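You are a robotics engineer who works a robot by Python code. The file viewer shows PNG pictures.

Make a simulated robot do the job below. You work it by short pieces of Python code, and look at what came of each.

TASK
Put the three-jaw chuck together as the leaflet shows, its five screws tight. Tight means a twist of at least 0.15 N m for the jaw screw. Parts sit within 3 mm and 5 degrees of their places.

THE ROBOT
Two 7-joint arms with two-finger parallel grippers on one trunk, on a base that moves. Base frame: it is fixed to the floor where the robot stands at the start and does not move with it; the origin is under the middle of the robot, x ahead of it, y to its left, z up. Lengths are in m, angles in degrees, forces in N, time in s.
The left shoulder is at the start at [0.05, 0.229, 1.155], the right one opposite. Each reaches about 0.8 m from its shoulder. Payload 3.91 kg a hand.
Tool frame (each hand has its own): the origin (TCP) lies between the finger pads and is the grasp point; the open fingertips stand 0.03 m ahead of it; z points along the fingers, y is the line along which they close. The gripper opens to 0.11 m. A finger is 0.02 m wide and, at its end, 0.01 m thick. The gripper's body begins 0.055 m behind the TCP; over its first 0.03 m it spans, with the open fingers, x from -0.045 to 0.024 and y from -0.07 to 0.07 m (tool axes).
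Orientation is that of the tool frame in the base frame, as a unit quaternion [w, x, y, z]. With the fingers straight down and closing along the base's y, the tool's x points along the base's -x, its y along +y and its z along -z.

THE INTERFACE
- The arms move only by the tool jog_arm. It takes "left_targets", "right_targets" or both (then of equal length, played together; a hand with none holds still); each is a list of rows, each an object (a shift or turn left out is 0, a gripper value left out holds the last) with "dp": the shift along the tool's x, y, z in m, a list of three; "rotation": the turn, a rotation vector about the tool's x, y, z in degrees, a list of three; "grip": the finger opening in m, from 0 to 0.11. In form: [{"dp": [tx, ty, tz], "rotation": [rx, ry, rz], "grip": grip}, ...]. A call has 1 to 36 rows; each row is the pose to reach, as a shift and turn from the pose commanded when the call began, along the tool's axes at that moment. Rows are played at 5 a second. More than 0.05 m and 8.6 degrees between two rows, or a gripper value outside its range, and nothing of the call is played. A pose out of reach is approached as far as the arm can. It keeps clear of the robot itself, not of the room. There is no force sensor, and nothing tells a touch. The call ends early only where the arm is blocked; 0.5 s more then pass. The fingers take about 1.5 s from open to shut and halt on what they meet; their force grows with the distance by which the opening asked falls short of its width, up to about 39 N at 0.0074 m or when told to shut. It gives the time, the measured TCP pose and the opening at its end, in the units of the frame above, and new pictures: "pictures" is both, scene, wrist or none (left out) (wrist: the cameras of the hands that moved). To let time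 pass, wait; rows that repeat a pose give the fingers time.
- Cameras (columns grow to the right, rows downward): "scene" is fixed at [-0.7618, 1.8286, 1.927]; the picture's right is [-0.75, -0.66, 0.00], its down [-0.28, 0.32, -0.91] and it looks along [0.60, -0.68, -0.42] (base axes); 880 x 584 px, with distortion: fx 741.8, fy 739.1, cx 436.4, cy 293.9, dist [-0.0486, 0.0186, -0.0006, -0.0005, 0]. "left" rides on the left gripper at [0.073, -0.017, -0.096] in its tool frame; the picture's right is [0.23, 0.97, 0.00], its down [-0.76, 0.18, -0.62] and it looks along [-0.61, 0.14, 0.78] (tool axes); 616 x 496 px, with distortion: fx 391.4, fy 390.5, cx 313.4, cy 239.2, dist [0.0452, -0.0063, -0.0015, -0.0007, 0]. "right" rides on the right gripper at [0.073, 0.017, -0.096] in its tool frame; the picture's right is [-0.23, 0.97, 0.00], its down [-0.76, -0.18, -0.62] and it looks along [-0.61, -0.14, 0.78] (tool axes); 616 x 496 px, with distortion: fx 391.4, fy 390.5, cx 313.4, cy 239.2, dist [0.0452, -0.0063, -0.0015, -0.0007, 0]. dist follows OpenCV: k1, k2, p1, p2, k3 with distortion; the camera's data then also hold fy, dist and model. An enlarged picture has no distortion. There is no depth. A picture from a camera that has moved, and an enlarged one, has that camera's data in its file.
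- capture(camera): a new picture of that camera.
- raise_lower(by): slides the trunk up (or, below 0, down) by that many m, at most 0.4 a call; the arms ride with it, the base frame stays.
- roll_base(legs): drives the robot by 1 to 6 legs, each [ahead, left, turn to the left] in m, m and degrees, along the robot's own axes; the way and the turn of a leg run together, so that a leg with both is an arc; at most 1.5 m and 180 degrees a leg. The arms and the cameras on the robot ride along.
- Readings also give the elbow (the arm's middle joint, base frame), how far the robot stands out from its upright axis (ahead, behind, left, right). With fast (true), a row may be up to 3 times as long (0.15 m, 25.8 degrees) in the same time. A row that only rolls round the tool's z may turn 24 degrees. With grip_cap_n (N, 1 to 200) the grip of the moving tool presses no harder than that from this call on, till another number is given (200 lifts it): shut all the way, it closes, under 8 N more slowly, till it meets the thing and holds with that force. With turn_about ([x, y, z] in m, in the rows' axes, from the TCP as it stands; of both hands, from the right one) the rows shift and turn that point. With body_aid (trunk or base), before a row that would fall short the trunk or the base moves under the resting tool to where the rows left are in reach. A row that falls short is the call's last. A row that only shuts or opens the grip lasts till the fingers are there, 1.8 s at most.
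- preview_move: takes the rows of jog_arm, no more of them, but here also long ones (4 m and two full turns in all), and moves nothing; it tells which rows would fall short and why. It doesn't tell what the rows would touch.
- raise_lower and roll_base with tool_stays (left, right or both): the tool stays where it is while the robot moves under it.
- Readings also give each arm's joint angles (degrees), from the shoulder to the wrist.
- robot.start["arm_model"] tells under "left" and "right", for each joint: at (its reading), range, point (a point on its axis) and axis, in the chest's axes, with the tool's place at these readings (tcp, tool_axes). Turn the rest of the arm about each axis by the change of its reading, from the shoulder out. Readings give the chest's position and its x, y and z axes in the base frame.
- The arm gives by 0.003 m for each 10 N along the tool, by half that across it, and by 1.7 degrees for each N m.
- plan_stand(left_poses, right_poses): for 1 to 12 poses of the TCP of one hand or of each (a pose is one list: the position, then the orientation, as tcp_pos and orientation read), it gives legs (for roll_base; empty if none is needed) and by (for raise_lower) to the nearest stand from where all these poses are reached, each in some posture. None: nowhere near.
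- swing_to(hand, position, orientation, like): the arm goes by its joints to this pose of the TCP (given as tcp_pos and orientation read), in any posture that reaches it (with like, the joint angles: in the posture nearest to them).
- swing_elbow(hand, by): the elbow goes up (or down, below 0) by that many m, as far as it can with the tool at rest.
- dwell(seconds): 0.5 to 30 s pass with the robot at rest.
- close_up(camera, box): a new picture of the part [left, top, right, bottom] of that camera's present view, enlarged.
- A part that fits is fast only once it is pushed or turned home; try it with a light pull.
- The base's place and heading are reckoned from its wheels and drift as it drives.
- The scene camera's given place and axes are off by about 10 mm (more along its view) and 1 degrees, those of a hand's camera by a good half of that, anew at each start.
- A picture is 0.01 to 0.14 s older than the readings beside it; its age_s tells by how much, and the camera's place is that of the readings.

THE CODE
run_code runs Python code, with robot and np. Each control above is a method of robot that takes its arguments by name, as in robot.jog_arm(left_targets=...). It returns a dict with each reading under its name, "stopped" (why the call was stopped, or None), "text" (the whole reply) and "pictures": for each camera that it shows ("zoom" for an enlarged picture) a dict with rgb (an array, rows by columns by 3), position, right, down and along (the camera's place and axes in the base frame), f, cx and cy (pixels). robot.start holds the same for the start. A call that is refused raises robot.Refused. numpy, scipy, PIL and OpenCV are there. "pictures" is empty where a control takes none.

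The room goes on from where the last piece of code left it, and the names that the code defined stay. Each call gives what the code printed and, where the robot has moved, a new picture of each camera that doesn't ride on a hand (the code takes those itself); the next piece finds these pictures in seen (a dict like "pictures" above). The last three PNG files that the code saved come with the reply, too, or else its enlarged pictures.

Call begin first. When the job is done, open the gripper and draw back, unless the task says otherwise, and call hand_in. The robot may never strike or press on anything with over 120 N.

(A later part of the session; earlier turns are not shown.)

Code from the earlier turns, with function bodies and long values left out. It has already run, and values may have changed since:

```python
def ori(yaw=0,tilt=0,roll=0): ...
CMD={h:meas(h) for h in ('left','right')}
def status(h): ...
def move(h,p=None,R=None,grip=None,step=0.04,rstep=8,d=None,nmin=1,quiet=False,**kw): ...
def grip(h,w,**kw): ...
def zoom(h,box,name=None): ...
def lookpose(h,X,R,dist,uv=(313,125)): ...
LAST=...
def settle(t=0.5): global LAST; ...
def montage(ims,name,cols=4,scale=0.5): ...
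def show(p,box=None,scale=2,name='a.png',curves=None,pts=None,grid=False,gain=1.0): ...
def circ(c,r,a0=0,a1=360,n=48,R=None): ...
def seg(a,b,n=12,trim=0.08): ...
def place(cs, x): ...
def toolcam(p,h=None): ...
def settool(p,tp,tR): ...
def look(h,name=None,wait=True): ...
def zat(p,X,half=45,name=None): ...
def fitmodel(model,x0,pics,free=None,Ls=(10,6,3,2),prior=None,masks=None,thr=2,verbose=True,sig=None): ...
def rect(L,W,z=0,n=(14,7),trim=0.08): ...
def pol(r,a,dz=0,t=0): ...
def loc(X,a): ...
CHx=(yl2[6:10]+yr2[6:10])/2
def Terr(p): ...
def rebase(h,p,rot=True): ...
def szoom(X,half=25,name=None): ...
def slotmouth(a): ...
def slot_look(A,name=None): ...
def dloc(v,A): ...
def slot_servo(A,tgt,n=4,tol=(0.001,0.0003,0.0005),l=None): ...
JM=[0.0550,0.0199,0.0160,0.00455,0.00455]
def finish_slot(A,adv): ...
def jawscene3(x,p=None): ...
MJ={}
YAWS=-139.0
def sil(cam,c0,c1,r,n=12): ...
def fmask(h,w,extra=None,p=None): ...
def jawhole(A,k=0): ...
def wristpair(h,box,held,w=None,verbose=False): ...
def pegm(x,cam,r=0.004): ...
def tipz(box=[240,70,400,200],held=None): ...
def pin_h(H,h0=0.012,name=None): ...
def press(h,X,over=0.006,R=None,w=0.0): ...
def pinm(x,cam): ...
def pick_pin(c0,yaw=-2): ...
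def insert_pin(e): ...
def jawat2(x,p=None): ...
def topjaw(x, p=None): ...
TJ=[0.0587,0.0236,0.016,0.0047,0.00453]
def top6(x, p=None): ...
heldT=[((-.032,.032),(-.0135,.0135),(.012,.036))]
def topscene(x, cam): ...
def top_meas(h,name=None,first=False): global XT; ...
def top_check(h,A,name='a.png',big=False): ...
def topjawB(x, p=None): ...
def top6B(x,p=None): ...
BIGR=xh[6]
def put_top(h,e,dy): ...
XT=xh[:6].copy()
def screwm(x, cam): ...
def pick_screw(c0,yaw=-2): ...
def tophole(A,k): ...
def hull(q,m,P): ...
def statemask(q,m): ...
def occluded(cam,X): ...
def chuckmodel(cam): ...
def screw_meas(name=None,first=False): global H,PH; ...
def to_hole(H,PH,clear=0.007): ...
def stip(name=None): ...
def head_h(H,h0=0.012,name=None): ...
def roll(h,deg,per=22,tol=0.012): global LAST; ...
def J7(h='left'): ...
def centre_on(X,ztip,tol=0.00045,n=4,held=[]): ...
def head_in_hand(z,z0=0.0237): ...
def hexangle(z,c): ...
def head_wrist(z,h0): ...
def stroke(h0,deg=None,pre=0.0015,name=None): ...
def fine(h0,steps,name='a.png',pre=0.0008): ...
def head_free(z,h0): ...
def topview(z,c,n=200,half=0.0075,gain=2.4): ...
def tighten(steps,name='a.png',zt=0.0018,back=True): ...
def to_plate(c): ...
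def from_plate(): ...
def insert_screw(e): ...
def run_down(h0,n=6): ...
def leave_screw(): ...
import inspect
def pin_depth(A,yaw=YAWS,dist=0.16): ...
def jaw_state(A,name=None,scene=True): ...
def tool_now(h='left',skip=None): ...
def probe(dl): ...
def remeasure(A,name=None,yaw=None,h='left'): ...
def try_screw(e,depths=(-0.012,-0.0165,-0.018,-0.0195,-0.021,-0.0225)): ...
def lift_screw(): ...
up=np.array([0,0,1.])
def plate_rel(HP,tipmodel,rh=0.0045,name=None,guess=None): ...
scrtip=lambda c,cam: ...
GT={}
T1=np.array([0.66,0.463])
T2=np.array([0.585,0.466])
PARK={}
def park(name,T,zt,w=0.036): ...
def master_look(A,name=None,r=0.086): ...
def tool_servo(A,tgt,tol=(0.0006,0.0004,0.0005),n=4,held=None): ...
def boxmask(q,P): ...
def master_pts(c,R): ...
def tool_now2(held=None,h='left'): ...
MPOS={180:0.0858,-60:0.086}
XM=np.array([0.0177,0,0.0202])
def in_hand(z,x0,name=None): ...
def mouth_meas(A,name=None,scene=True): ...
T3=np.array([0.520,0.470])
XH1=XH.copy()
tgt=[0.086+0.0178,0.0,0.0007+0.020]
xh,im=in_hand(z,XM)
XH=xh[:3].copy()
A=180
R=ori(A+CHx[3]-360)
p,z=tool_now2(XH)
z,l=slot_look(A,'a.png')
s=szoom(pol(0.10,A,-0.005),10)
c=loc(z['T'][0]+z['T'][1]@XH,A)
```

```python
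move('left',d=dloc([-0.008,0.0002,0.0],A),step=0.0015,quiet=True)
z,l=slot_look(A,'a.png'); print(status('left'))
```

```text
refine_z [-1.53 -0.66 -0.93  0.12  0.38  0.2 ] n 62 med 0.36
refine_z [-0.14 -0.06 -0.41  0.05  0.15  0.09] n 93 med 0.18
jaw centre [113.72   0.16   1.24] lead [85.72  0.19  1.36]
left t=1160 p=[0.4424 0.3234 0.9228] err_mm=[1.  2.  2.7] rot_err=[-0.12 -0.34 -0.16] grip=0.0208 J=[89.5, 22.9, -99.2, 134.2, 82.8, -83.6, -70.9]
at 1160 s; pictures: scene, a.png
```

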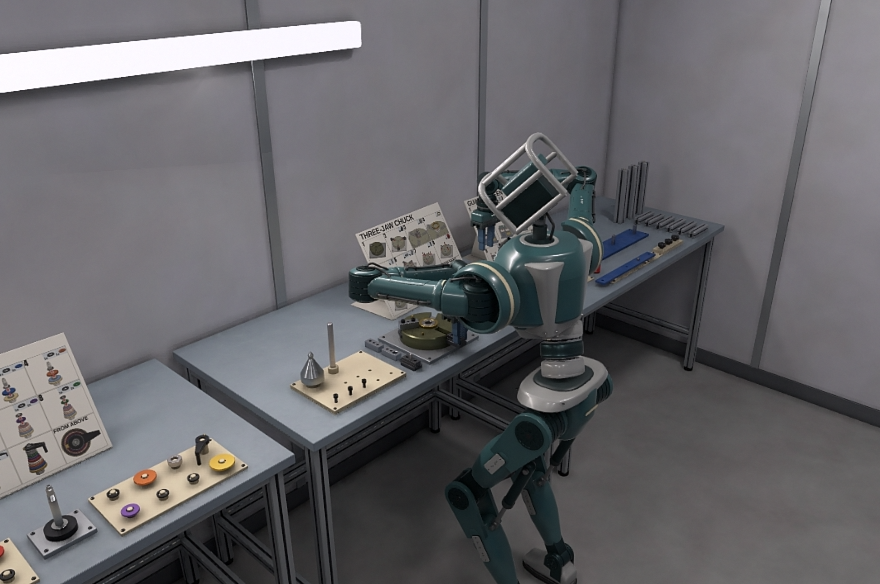

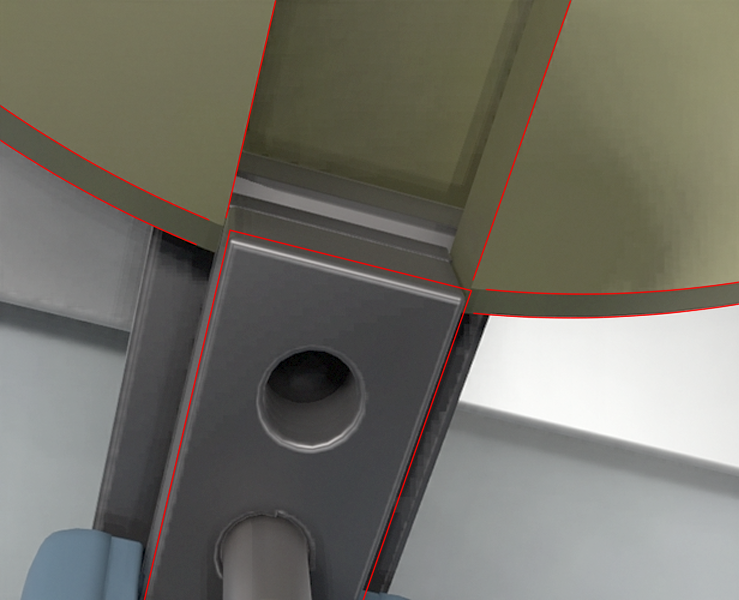

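```python
finish_slot(A,0.028)
s=szoom(pol(0.065,A,0.0),14)
mh=lambda x,cam: place([circ([k*0.016,0,0],.0045,n=24) for k in (-1,1)],np.r_[pol(x[0],x[3],x[2],x[1]),x[3]+CHx[3]])
xs=fitmodel(mh,[0.0635,0,0.0005,A],[s],free=[0,2],Ls=(10,6,3,2),verbose=False); print(xs*1000)
show(s,None,1,'a.png',mh(xs,s),gain=1.6)
```

```text
left t=1163 p=[0.4712 0.3206 0.9237] err_mm=[1.8 0.5 4. ] rot_err=[-0.11  0.    0.07] grip=0.0208 J=[89.7, 24.2, -98.7, 129.3, 84.1, -83.4, -77.1]
tool [100.6866   0.7445  22.1712]
tool [129.8663   0.4595  12.0328]
left t=1169 p=[0.4659 0.3215 0.9147] err_mm=[-0.9 -0.2  1.2] rot_err=[ 0.    0.   -0.04] grip=0.0002 J=[89.5, 23.7, -100.3, 129.9, 82.9, -82.2, -76.0]
cmd 0.102 tool [103.   -0.2  12.5] [-0.04  0.01 -0.  ]
cmd 0.0995 tool [101.1  -0.   12. ] [ 0.    0.39 -0.12]
[    63.5206      0.          0.5174 180000.    ]
at 1172 s; pictures: scene, a.png
```

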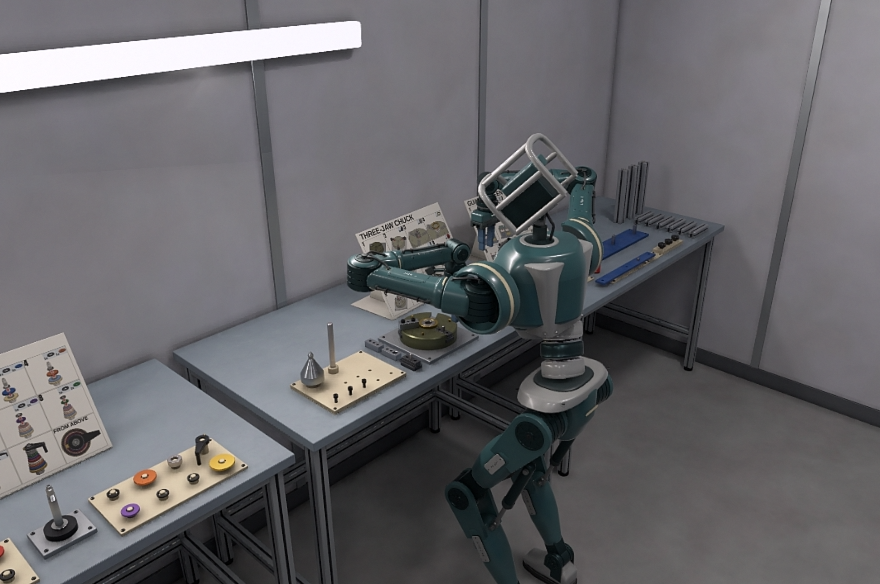

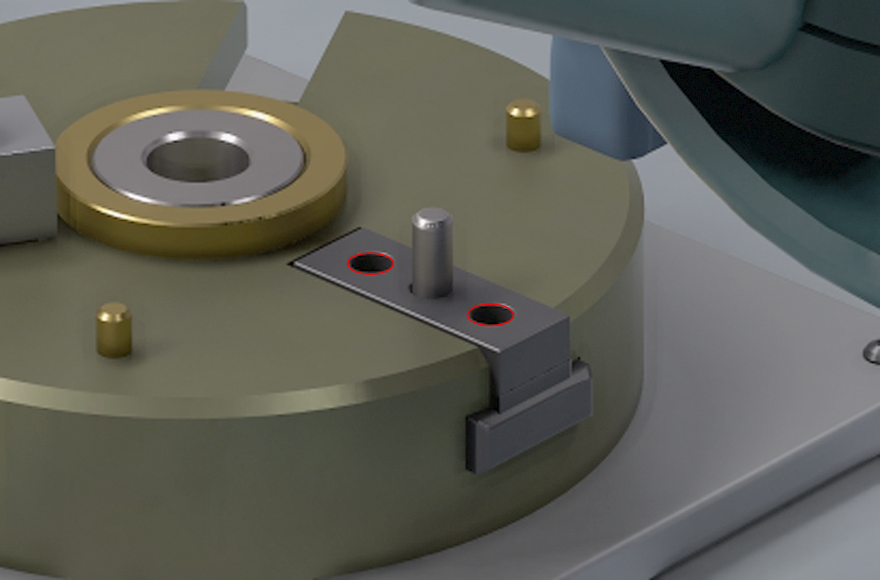

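```python
move('left',[0.48,0.33,1.02],grip=0.032,quiet=True)
move('left',[0.52,0.40,1.02],ori(-100),quiet=True)
move('left',[T3[0],T3[1],1.0],ori(-2),quiet=True)
move('left',[T3[0],T3[1],0.8945+0.022],step=0.015,quiet=True); settle(0.5)
def table_master(name=None):
    p=look('left'); c=PARK['master'][0]+PARK['master'][1]@XH1; c[2]=0.8746; z=zat(p,c,85)
    mm=lambda x,cam: place([circ([-0.016,0,0],JM[3],n=24)]+rect(JM[0],JM[1]),x)
    x=fitmodel(mm,np.r_[c,-2],[z],free=[0,1,3],Ls=(14,8,4,2),masks=[fmask('left',0.032,None,z)],verbose=False)
    print('master in tool',np.round(p['T'][1].T@(x[:3]-p['T'][0])*1000,2),'yaw',x[3],'world',x[:3])
    if name: montage([show(z,None,1,None,mm(x,z),gain=1.6),show(szoom(c,14),(150,40,766,540),1,None,gain=1.5)],name,2,1)
    return x,p
x,p=table_master('a.png'); print(PARK['master'][0],p['T'][0])
```

```text
master in tool [16.72 -1.94 43.09] yaw -2.402039430357277 world [0.5038 0.47   0.8746]
[0.521  0.4695 0.8954] [0.5205 0.4715 0.9177]
at 1181 s; pictures: scene, a.png
```

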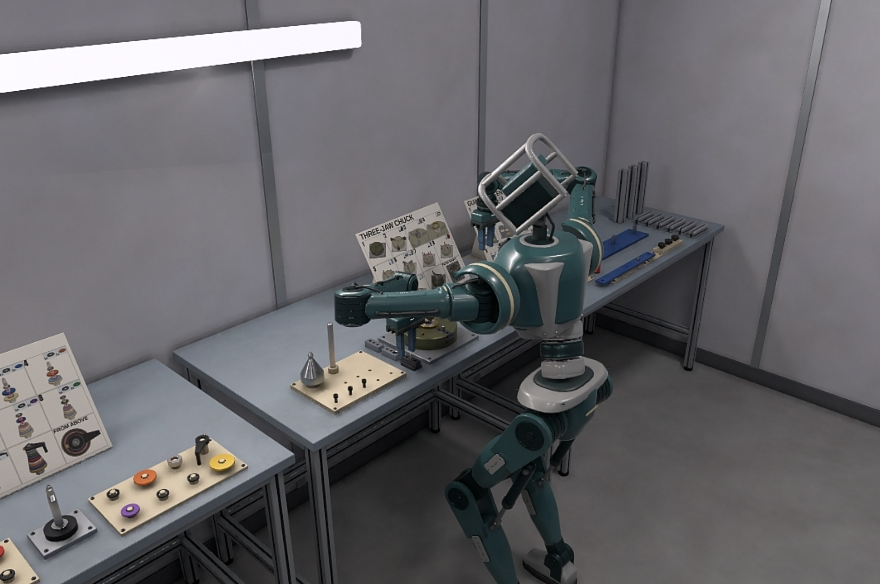

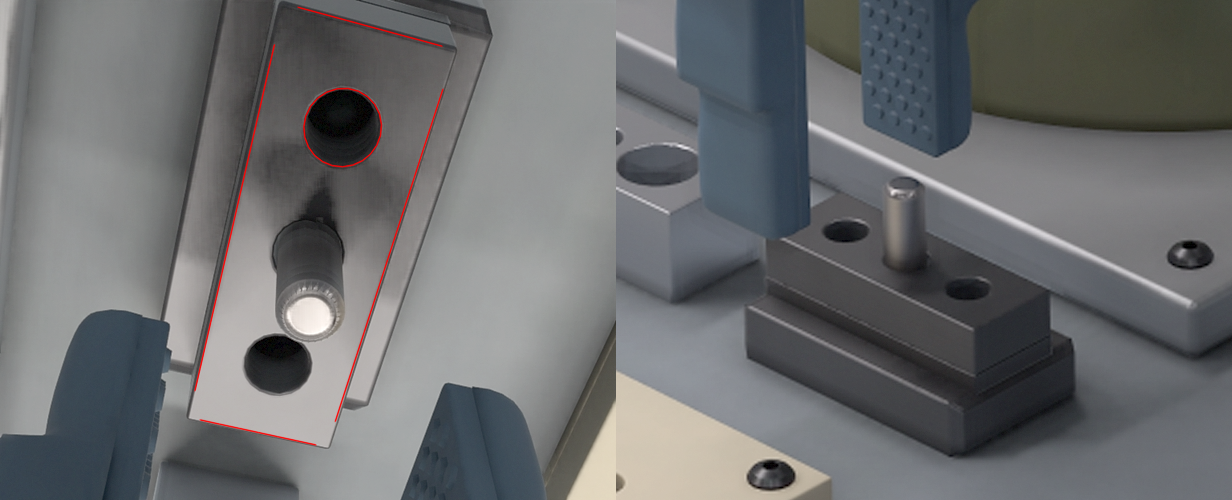

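```python
rebase('left',p)
R=ori(x[3]); move('left',x[:3]-R@[0.0177,0,0.0200],R,step=0.008,quiet=True)
x,p=table_master()
grip('left',0.0,quiet=True); print(LAST['left_grip_width'])
move('left',d=[0,0,0.03],step=0.008,quiet=True)
p=look('left'); z=zoom('left',[200,0,470,219]); settool(z,*p['T'])
xh,im=in_hand(z,[0.0177,0,0.0200]); XH=xh[:3].copy()
move('left',[T3[0],T3[1],1.02],quiet=True)
move('left',[0.58,0.36,1.02],ori(-50),quiet=True)
A=-60; R=ori(A+CHx[3]+np.degrees(xh[5]))
move('left',pol(0.135,A,0.11),R,quiet=True)
move('left',pol(0.142,A,0.05),R,quiet=True)
MPOS={180:0.0635}
p,z=tool_now2(XH); print(loc(p['T'][0],A)*1000,Terr(p)); montage([im,p],'a.png',2,1)
```

```text
master in tool [17.27  0.24 19.2 ] yaw -2.267345370607082 world [0.5042 0.4692 0.8746]
0.0205
in hand [18.65 -0.37 16.85] [0.   0.   0.33]
[145.0461  -2.2591  47.41  ] (array([-0.58, -3.75, -2.59]), array([0.13, 0.01, 0.16]))
at 1191 s; pictures: scene, a.png
```

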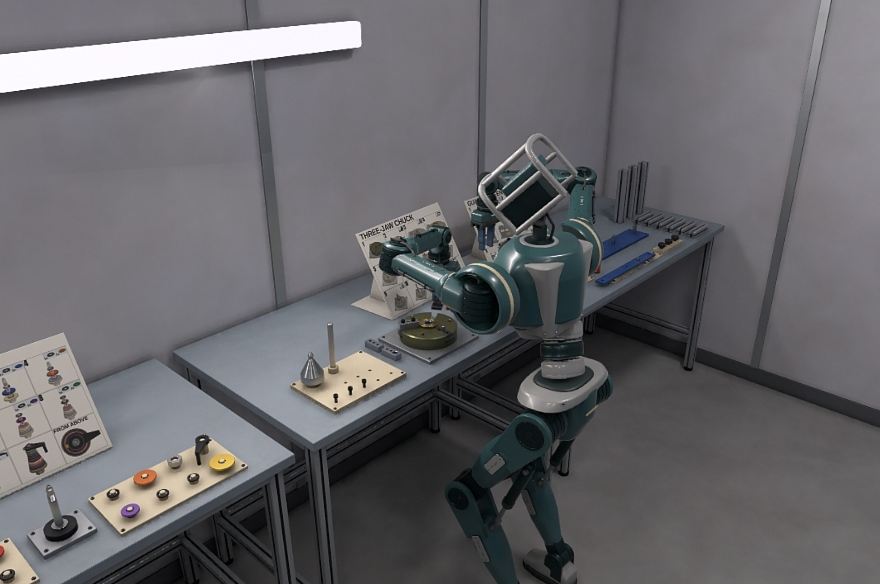

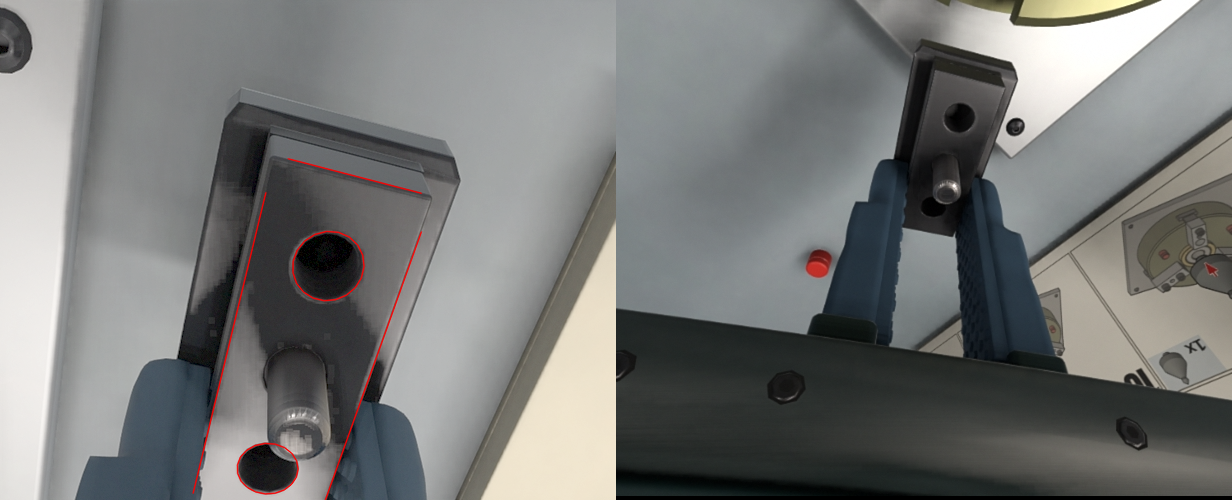

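```python
XH=np.array([0.0185,-0.0003,0.0175])
move('left',pol(0.144,A,0.0012+XH[2]),R,step=0.008)
z,l=slot_look(A,'a.png')
def scene_lead(A,c,name=None):
    s=szoom(pol(0.09,A,-0.003),12)
    hm=lambda x,cam: place([circ([-0.016,0,0],.0045,n=24),seg([-.0276,-.0095,0],[-.0276,.0095,0],14),seg([-.0278,-.0102,-.001],[-.0278,-.0102,-.006],6),seg([-.0278,.0102,-.001],[-.0278,.0102,-.006],6)],np.r_[pol(x[0],A,x[2],x[1]),A+CHx[3]])
    xs=fitmodel(hm,c,[s],free=[1,2],Ls=(12,8,4,2),verbose=False); print('scene',np.round(xs*1000,2))
    if name: show(s,None,1,name,hm(xs,s)+slotmouth(A),gain=1.9)
    return xs
xs=scene_lead(A,loc(z['T'][0]+z['T'][1]@XH,A),'b.png')
```

```text
left t=1192 p=[0.6386 0.1886 0.9188] err_mm=[-0.2 -1.6 -1.4] rot_err=[0.16 0.04 0.32] grip=0.0205 J=[92.0, -2.8, -101.0, 74.4, 95.0, -80.0, 14.4]
refine_z [ 0.69 -1.3  -0.18 -0.07 -0.13 -0.5 ] n 21 med 0.5
refine_z [-0.   -0.05 -0.08  0.01 -0.06 -0.35] n 31 med 0.23
jaw centre [128.37  -1.78  -0.85] lead [100.37  -2.03  -0.8 ]
scene [128.37  -2.02  -2.39]
at 1193 s; pictures: scene, a.png, b.png
```

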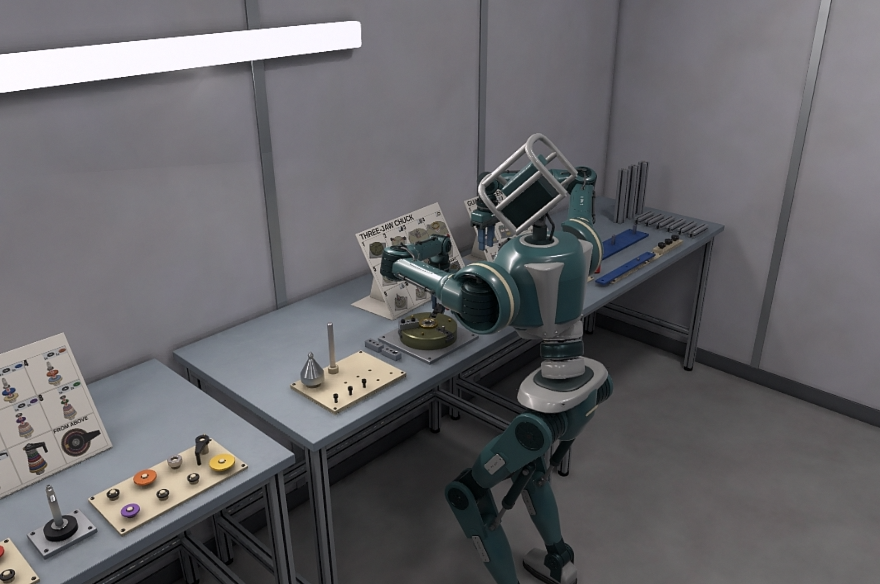

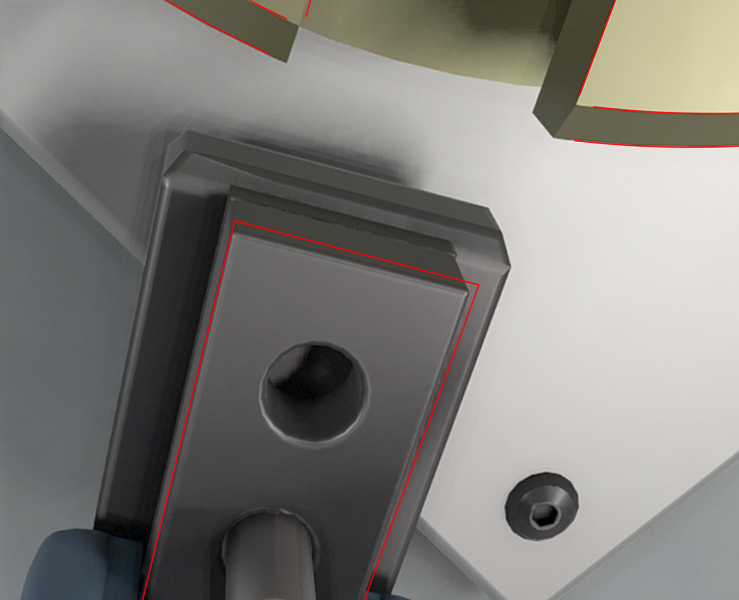

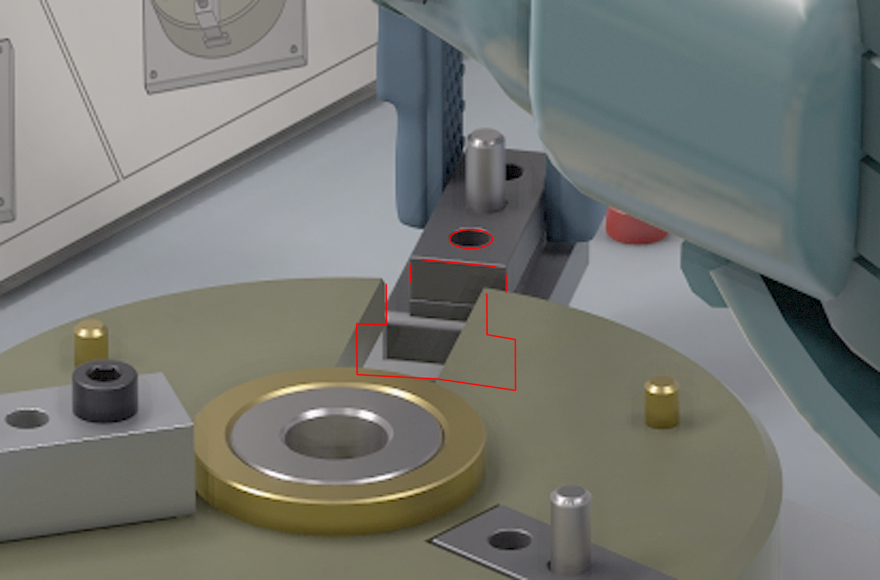

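```python
l=slot_servo(A,[0.0925,0.0001,0.0016],n=5,l=l)
z,l=slot_look(A,'a.png')
xs=scene_lead(A,loc(z['T'][0]+z['T'][1]@XH,A),'b.png')
```

```text
refine_z [ 1.07 -1.5  -0.71 -0.27 -0.15 -0.2 ] n 44 med 0.37
refine_z [ 0.07 -0.05 -0.32 -0.1  -0.07 -0.11] n 73 med 0.17
jaw centre [120.69   0.83   0.16] lead [92.69  0.62  0.21]
refine_z [ 1.56 -0.86 -0.74 -0.27 -0.17 -0.29] n 46 med 0.39
refine_z [ 0.07 -0.05 -0.31 -0.1  -0.07 -0.12] n 75 med 0.17
jaw centre [120.41   0.05   1.7 ] lead [92.41 -0.17  1.74]
refine_z [ 1.56 -0.85 -0.74 -0.27 -0.18 -0.31] n 47 med 0.49
refine_z [ 0.08 -0.05 -0.34 -0.11 -0.08 -0.15] n 75 med 0.18
jaw centre [120.43  -0.01   1.62] lead [92.43 -0.22  1.67]
scene [120.43  -0.59   1.14]
at 1195 s; pictures: scene, a.png, b.png
```

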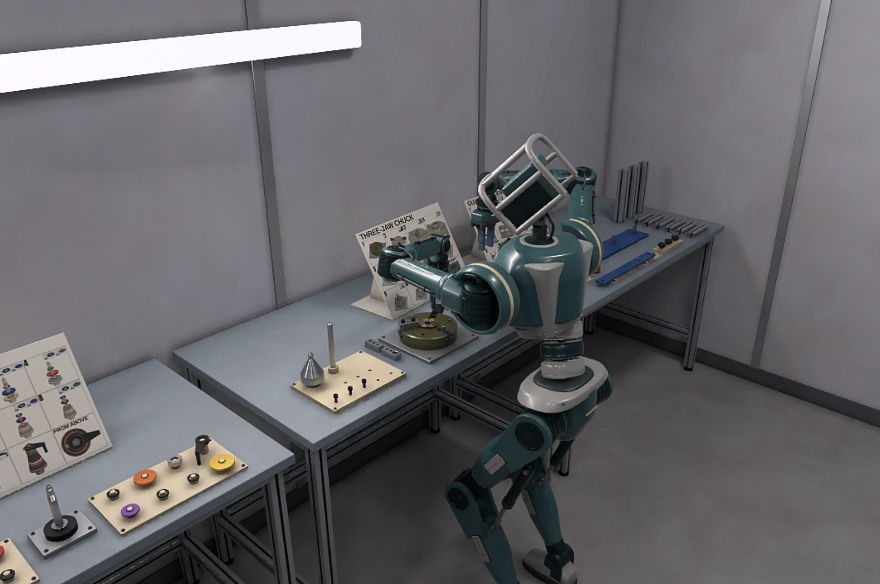

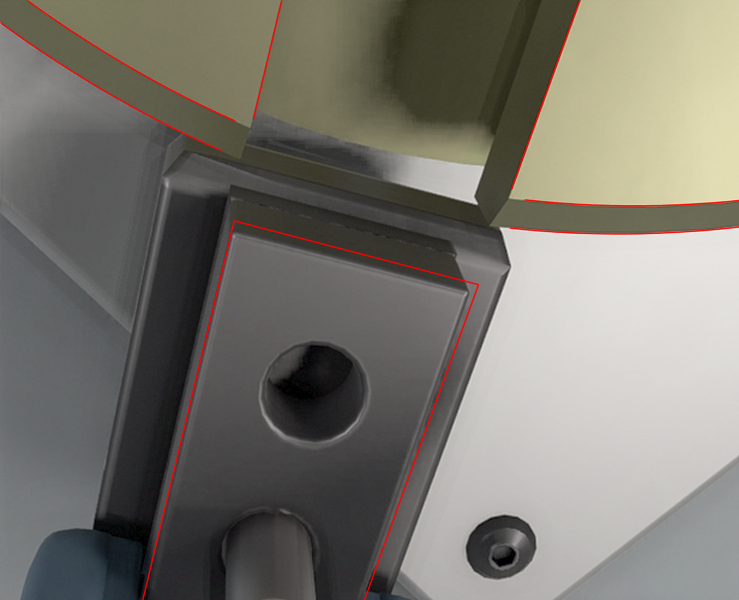

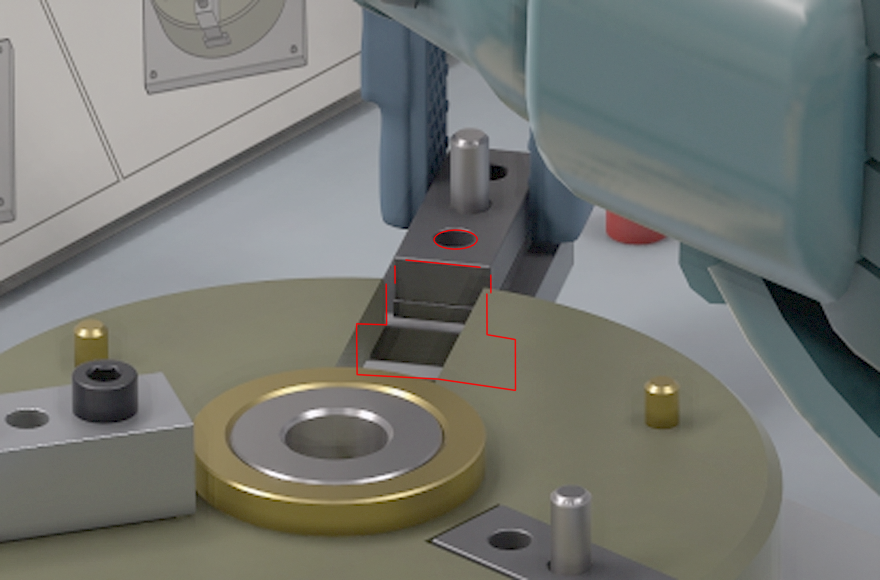

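```python
move('left',d=dloc([-0.001,0.0004,-0.0006],A),quiet=True); z,l=slot_look(A)
move('left',d=dloc([-0.007,0.0,0.0],A),step=0.0015,quiet=True)
z,l=slot_look(A,'a.png'); print(status('left'))
```

```text
refine_z [ 0.96 -1.07 -0.66 -0.29 -0.06  0.15] n 48 med 0.26
refine_z [ 0.09 -0.04 -0.28 -0.12  0.02  0.24] n 78 med 0.14
jaw centre [119.32   0.79   1.84] lead [91.32  0.6   1.87]
refine_z [ 1.27 -1.23 -0.88 -0.31 -0.19 -0.22] n 65 med 0.39
refine_z [ 0.09 -0.07 -0.32 -0.09 -0.09 -0.14] n 94 med 0.17
jaw centre [112.14   0.47   1.16] lead [84.15  0.25  1.2 ]
left t=1198 p=[0.6316 0.204  0.9215] err_mm=[-1.5 -1.3 -1.9] rot_err=[ 0.1  -0.06  0.07] grip=0.0205 J=[92.6, 0.5, -100.8, 79.2, 94.6, -80.0, 15.9]
at 1198 s; pictures: scene, a.png
```

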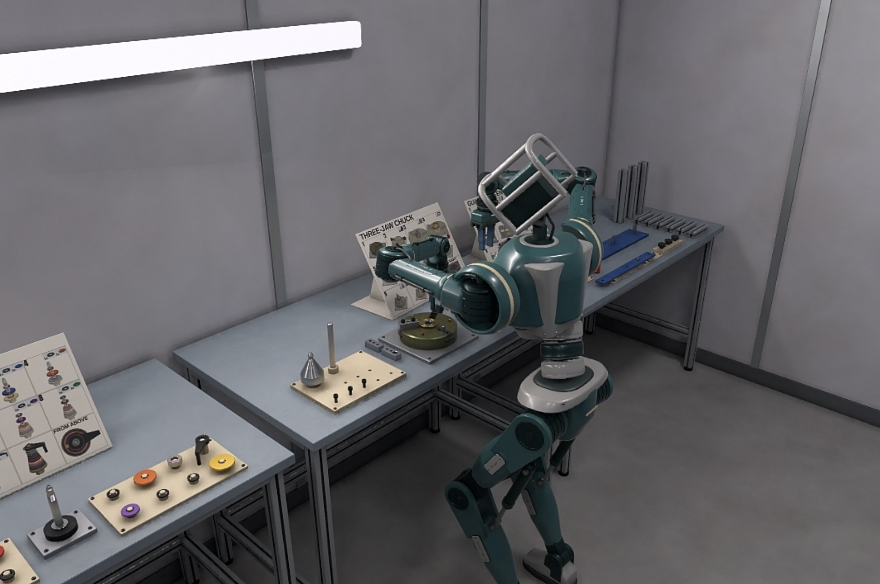

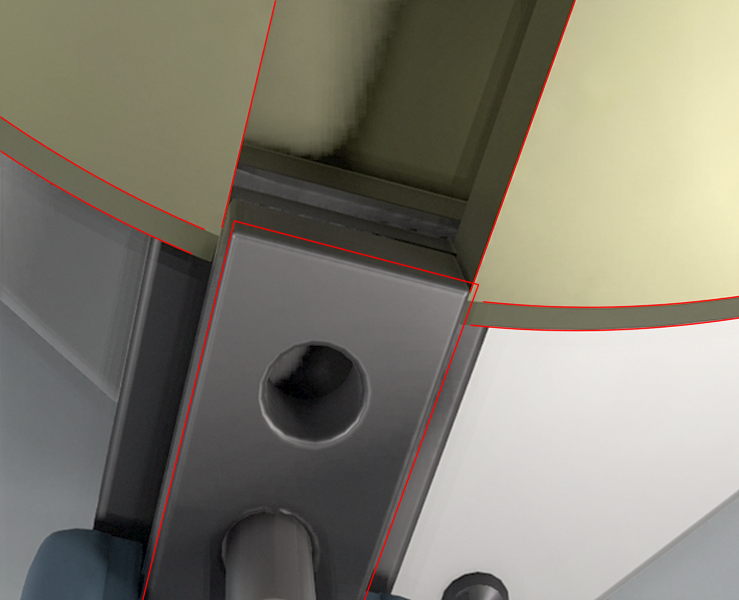

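```python
finish_slot(A,0.027)
s=szoom(pol(0.065,A,0.0),14)
xs=fitmodel(mh,[0.0635,0,0.0005,A],[s],free=[0,1],Ls=(10,6,3,2),verbose=False); print(xs*1000)
show(s,None,1,'a.png',mh(xs,s),gain=1.6)
```

```text
left t=1200 p=[0.6195 0.2288 0.9223] err_mm=[-1.2 -0.5 -0.7] rot_err=[0.16 0.04 0.07] grip=0.0205 J=[94.7, 5.3, -102.0, 86.8, 95.5, -78.8, 18.3]
tool [101.474    0.3306  20.0909]
tool [131.0038  -0.6509  11.567 ]
left t=1207 p=[0.622  0.225  0.9137] err_mm=[1.4 0.3 0.2] rot_err=[0.16 0.04 0.07] grip=0.0 J=[93.2, 4.6, -101.8, 85.4, 94.2, -78.9, 17.9]
cmd 0.102 tool [102.7   1.5  12.6] [0.15 0.1  0.13]
cmd 0.0995 tool [102.3   1.5  12. ] [-0.16 -0.07  0.09]
[    63.471      -0.1456      0.5    -60000.    ]
at 1211 s; pictures: scene, a.png
```

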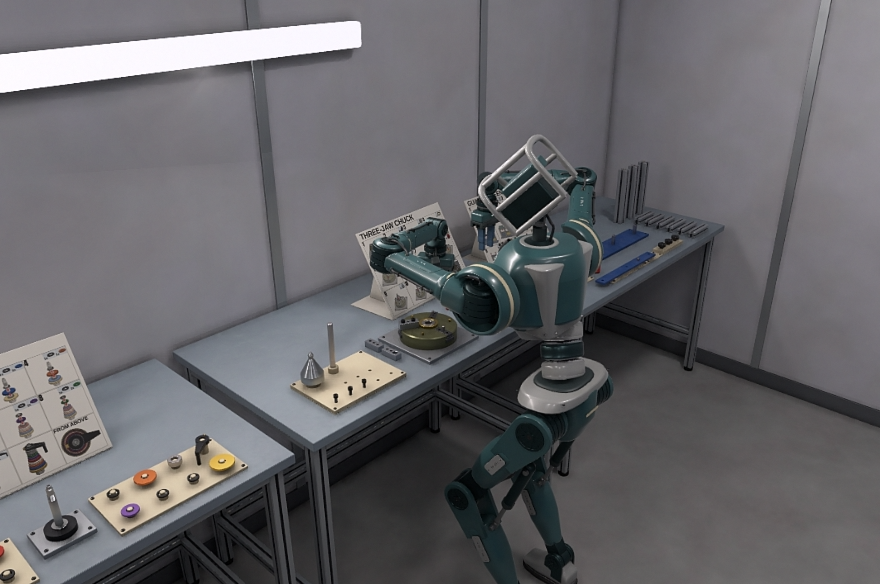

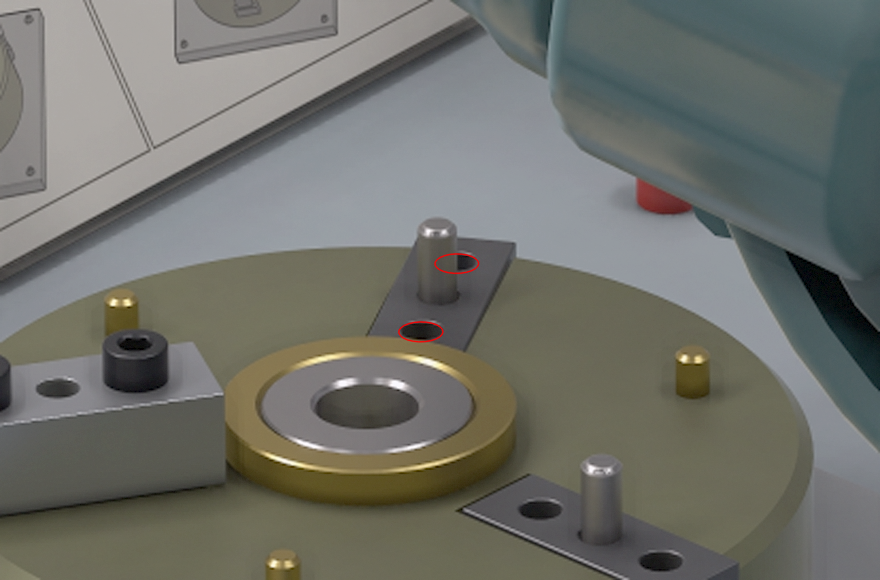

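```python
MPOS={180:0.0635,-60:0.0635}
def master_meas(A):
    c=pol(0.0635,A,0.0006); R=ori(YAWS)
    move('left',lookpose('left',c,R,0.19,(313,110)),R,quiet=True)
    p,z0=wristpair('left',[220,30,420,192],[]); z=zat(p,c,60); s=szoom(c,12)
    mm=lambda x,cam: place([circ([k*0.016,0,0],.0045,n=24) for k in ((-1,) if (cam.get('hand')=='scene' and A==-60) else (-1,1))],np.r_[pol(x[0],A,x[2],x[1]),A+CHx[3]+x[4]])
    x=fitmodel(mm,[0.0635,0,0.0006,A,0],[z,s],free=[0,1,4],Ls=(10,6,3,2),masks=[fmask('left',LAST['left_grip_width'],None,z),None],verbose=False)
    MJ[A]=x; H=jawhole(A)
    pm=lambda y,cam: sil(cam,np.array(y[:3])+0.008*up,np.array(y[:3])+0.0135*up,0.0039,10)
    y=fitmodel(pm,H,[z,s],free=[0,1],Ls=(8,4,2),verbose=False)
    print(A,np.round(x[:3]*1000,2),x[4],'pin top offset',np.round((y-H)*1000,2))
    rebase('left',p)
    return [show(z,None,1,None,mm(x,z)+pm(y,z),gain=1.5),show(s,(150,40,766,540),1,None,mm(x,s)+pm(y,s),gain=1.5)],y
move('left',[0.60,0.26,1.0],ori(-100),grip=0.036,quiet=True)
im1,PIN1=master_meas(-60); im2,PIN2=master_meas(180)
move('left',d=[0,0,0.03],quiet=True)
move('left',[0.58,0.40,1.02],ori(-60),quiet=True)
move('left',[T1[0],T1[1],1.0],ori(-2),quiet=True)
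move('left',[T1[0],T1[1],0.888+0.025],step=0.02,quiet=True); settle(0.5)
def table_top(key,gt,big=False):
    p=look('left'); c=PARK[key][0]+PARK[key][1]@gt; c[2]=0.870; z=zat(p,c,90)
    mm=lambda x,cam: place([circ([0.016,0,0],TJ[3],n=24),circ([0,0,0],TJ[4],n=24),circ([-0.016,0,0],BIGR if big else TJ[3],n=24)]+[c_+[-0.001,0,0] for c_ in rect(TJ[0],TJ[1])],x)
    x=fitmodel(mm,np.r_[c,-2],[z],free=[0,1,3],Ls=(16,8,4,2),masks=[fmask('left',0.036,None,z)],verbose=False)
    print('top in tool',np.round(p['T'][1].T@(x[:3]-p['T'][0])*1000,2),'yaw',x[3],'world',x[:3])
    return x,p,show(z,None,1,None,mm(x,z),gain=1.4)
x,p,im=table_top('top-60',GT[-60]); montage(im1+im2+[im],'a.png',3,0.8)
```

```text
-60 [63.95  0.04  0.6 ] 0.7500600984727401 pin top offset [0.44 0.3  0.  ]
180 [63.64  0.18  0.6 ] 0.01832240808988831 pin top offset [-0.23  0.07  0.  ]
top in tool [ 1.63 -1.42 42.36] yaw -1.8503936119971702 world [0.659  0.4637 0.87  ]
at 1223 s; pictures: scene, a.png
```

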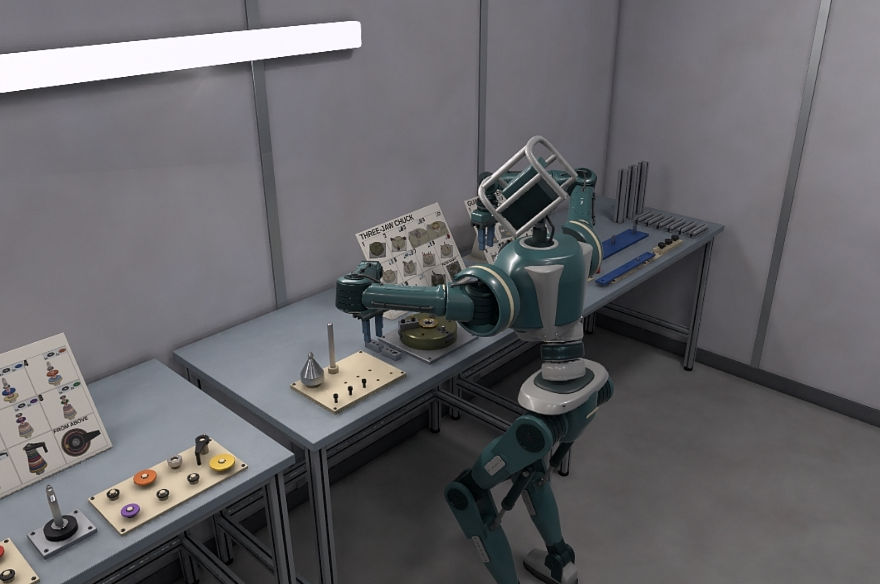

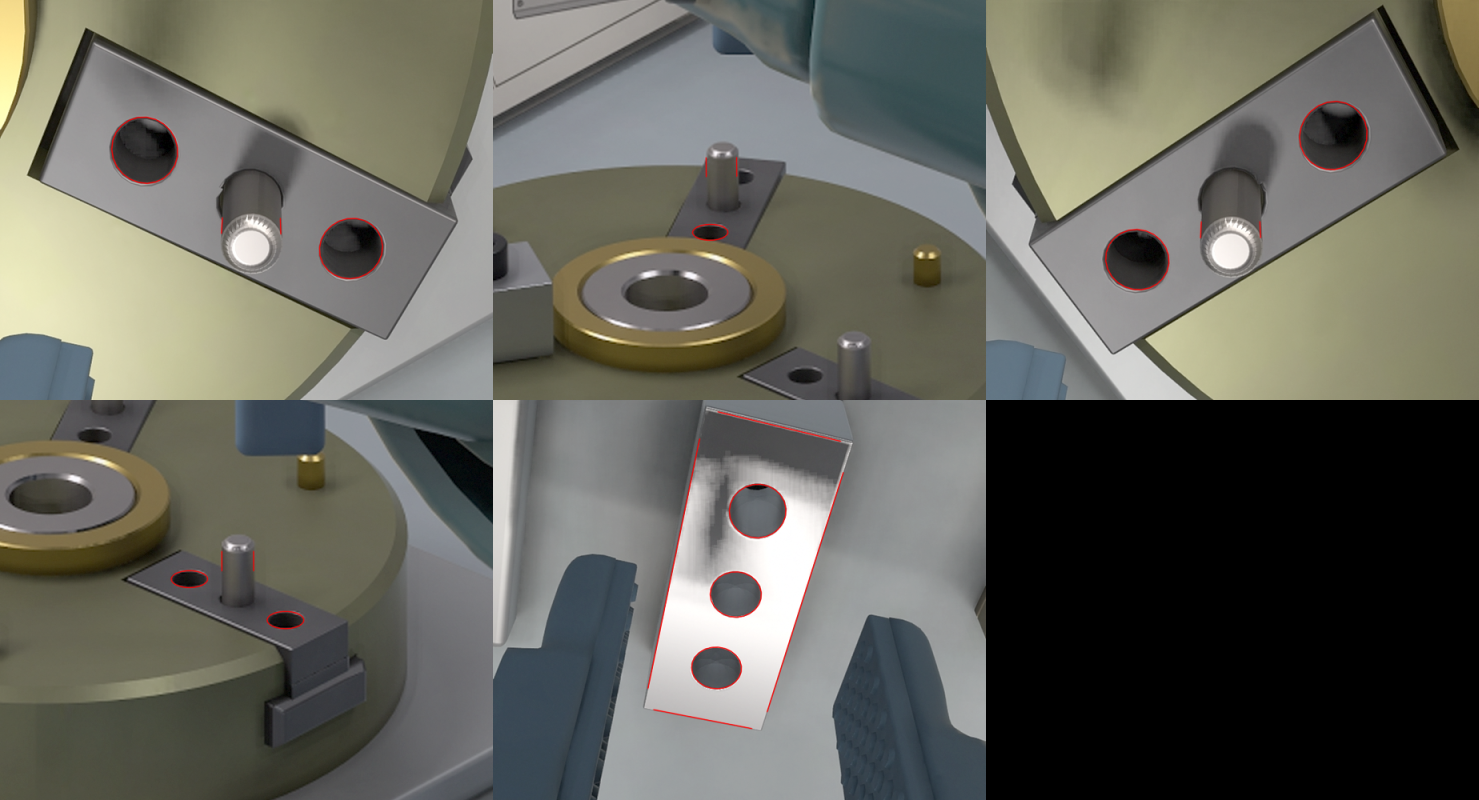

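```python
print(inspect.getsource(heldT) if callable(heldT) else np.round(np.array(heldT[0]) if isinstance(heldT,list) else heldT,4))
def pick_top(x,p,key,gt,big=False):
    global XT
    rebase('left',p); R=ori(x[3]); move('left',x[:3]-R@[0.0,0,0.0170],R,step=0.008,quiet=True)
    x,p,im=table_top(key,gt,big); g=p['T'][1].T@(x[:3]-p['T'][0])
    grip('left',0.0,quiet=True); print(LAST['left_grip_width'])
    move('left',d=[0,0,0.03],step=0.008,quiet=True)
    p=look('left'); z=zoom('left',[230,70,430,232]); settool(z,*p['T']); zt=toolcam(z)
    m=lambda x,cam: top6(np.r_[x[:6],0.001,BIGR if big else TJ[3],0.016])
    XT=fitmodel(m,[g[0],0,g[2],0,0,0],[zt],free=[0,1,2,5],Ls=(12,8,4,2),masks=[fmask('left',LAST['left_grip_width'],None,z)],verbose=False,prior=[.002,.0005,.001,.01,.01,.01])
    print('XT',np.round(XT[:3]*1000,2),np.degrees(XT[5])); return show(zt,None,1,None,m(XT,zt),gain=1.4)
im=pick_top(x,p,'top-60',GT[-60])
A=-60; SGN=1; H=jawhole(A); H[:2]=0.5*(H[:2]+PIN1[:2])
move('left',[T1[0],T1[1],1.02],quiet=True)
R=ori(A+CHx[3]+np.degrees(XT[5])+0.3)
tp=H+[0,0,0.045]-R@XT[:3]
move('left',[tp[0],tp[1],1.02],R,quiet=True); move('left',tp,R,step=0.012)
montage([im],'a.png',1,1)
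```

```text
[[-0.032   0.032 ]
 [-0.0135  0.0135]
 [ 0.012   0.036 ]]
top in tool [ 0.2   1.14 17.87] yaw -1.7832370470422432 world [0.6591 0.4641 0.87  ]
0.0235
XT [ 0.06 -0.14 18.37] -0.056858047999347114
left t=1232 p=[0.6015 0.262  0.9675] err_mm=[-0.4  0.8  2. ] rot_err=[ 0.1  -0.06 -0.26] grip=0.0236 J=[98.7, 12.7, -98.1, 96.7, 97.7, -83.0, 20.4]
at 1232 s; pictures: scene, a.png
```

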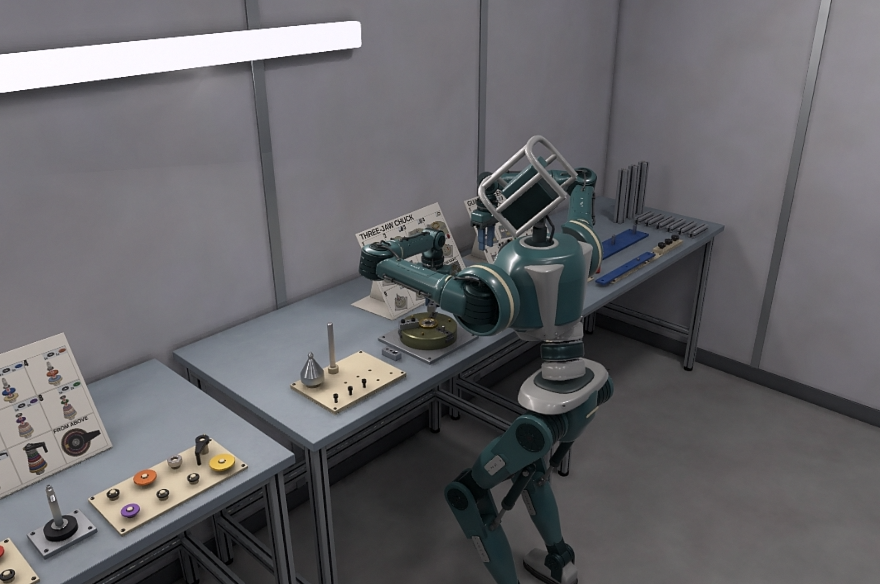

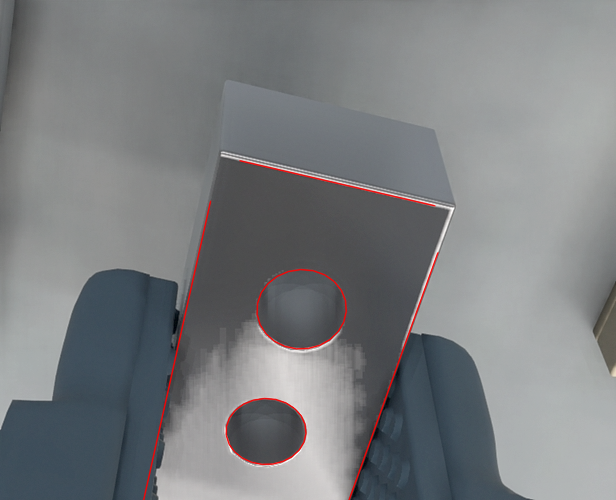

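```python
heldT=[[(-0.032,0.033),(-0.0135,0.0135),(0.016,0.040)]]
MJ[A][4]=0.3
e,dy=top_meas('left','b.png',True)
```

```text
refine [ 0.59 -1.66 -0.88  0.63  0.04  0.2 ] n [67, 50] med 0.15
fit: n 61 median px 0.24 inl 0.89
rel [ 1.18 -0.43 45.99] wrist [ 1.38 -0.4  45.7 ] yaw err -0.18 tilt [ 0.09 -0.1 ] [-0.36  0.01  0.01  0.  ]
at 1232 s; pictures: scene, b.png
```

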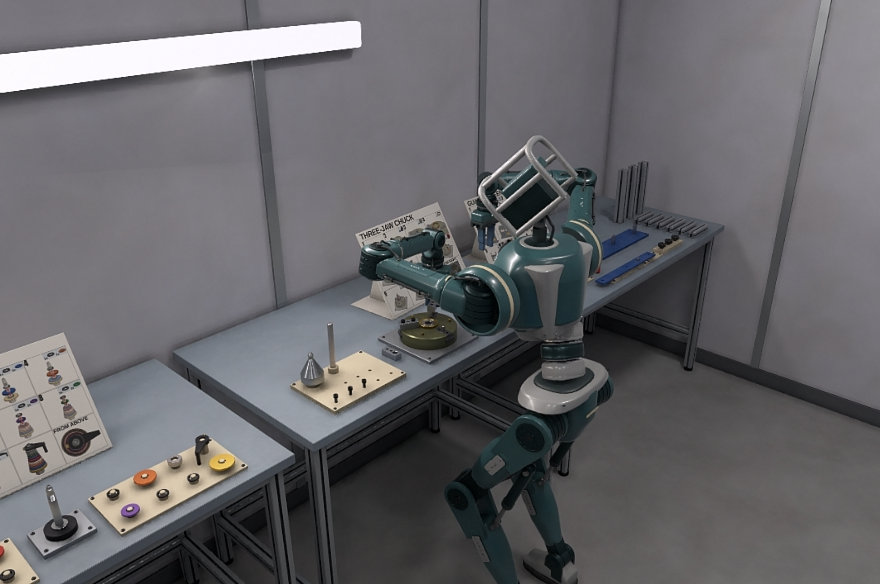

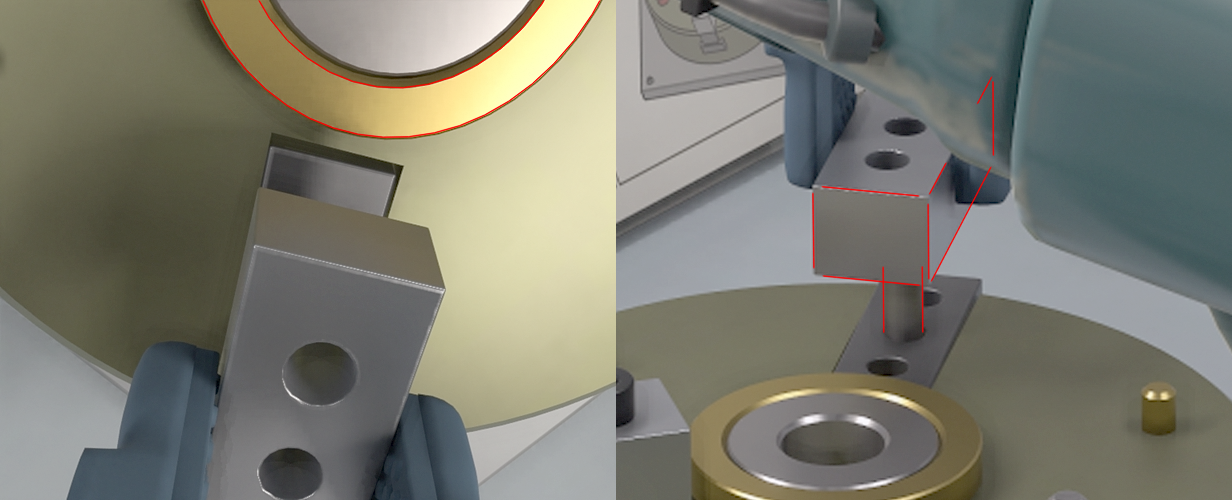

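```python
put_top('left',e,dy); p=top_check('left',A,'c.png'); rebase('left',p)
move('left',[CMD['left'][0][0],CMD['left'][0][1],1.02],grip=0.036,quiet=True)
move('left',[T2[0],T2[1],1.01],ori(-2),quiet=True)
move('left',[T2[0],T2[1],0.888+0.025],step=0.02,quiet=True); settle(0.5)
x,p,im=table_top('top180',GT[180],True); montage([im],'a.png',1,1)
```

```text
rel [ 0.47 -0.19 38.05] wrist [ 0.44 -0.24 38.11] yaw err 0.29 tilt [ 0.07 -0.05] [0.07 0.03 0.02 0.  ]
rel [ 0.7  -0.13 30.66] wrist [ 0.65 -0.14 30.73] yaw err 0.29 tilt [ 0.11 -0.01] [0.09 0.   0.   0.  ]
rel [ 1.22  0.21 23.34] wrist [ 0.86  0.07 23.9 ] yaw err 0.3 tilt [ 0.17 -0.02] [ 0.68  0.04  0.03 -0.  ]
rel [ 1.08  0.32 19.46] wrist [ 0.69  0.22 20.05] yaw err -0.18 tilt [ 0.09 -0.03] [ 0.71  0.01  0.01 -0.  ]
refine [ 1.09 -1.27  0.1   0.68 -0.02 -0.63] n [67, 20] med 0.17
fit: n 177 median px 0.38 inl 0.85
top jaw -60 [ 0.77  0.49 19.7 ] yaw vs slot 0.1 vs master -0.2
top in tool [-3.02 -1.44 44.59] yaw -1.791098949865929 world [0.5855 0.4673 0.87  ]
at 1247 s; pictures: scene, b.png, c.png, a.png
```

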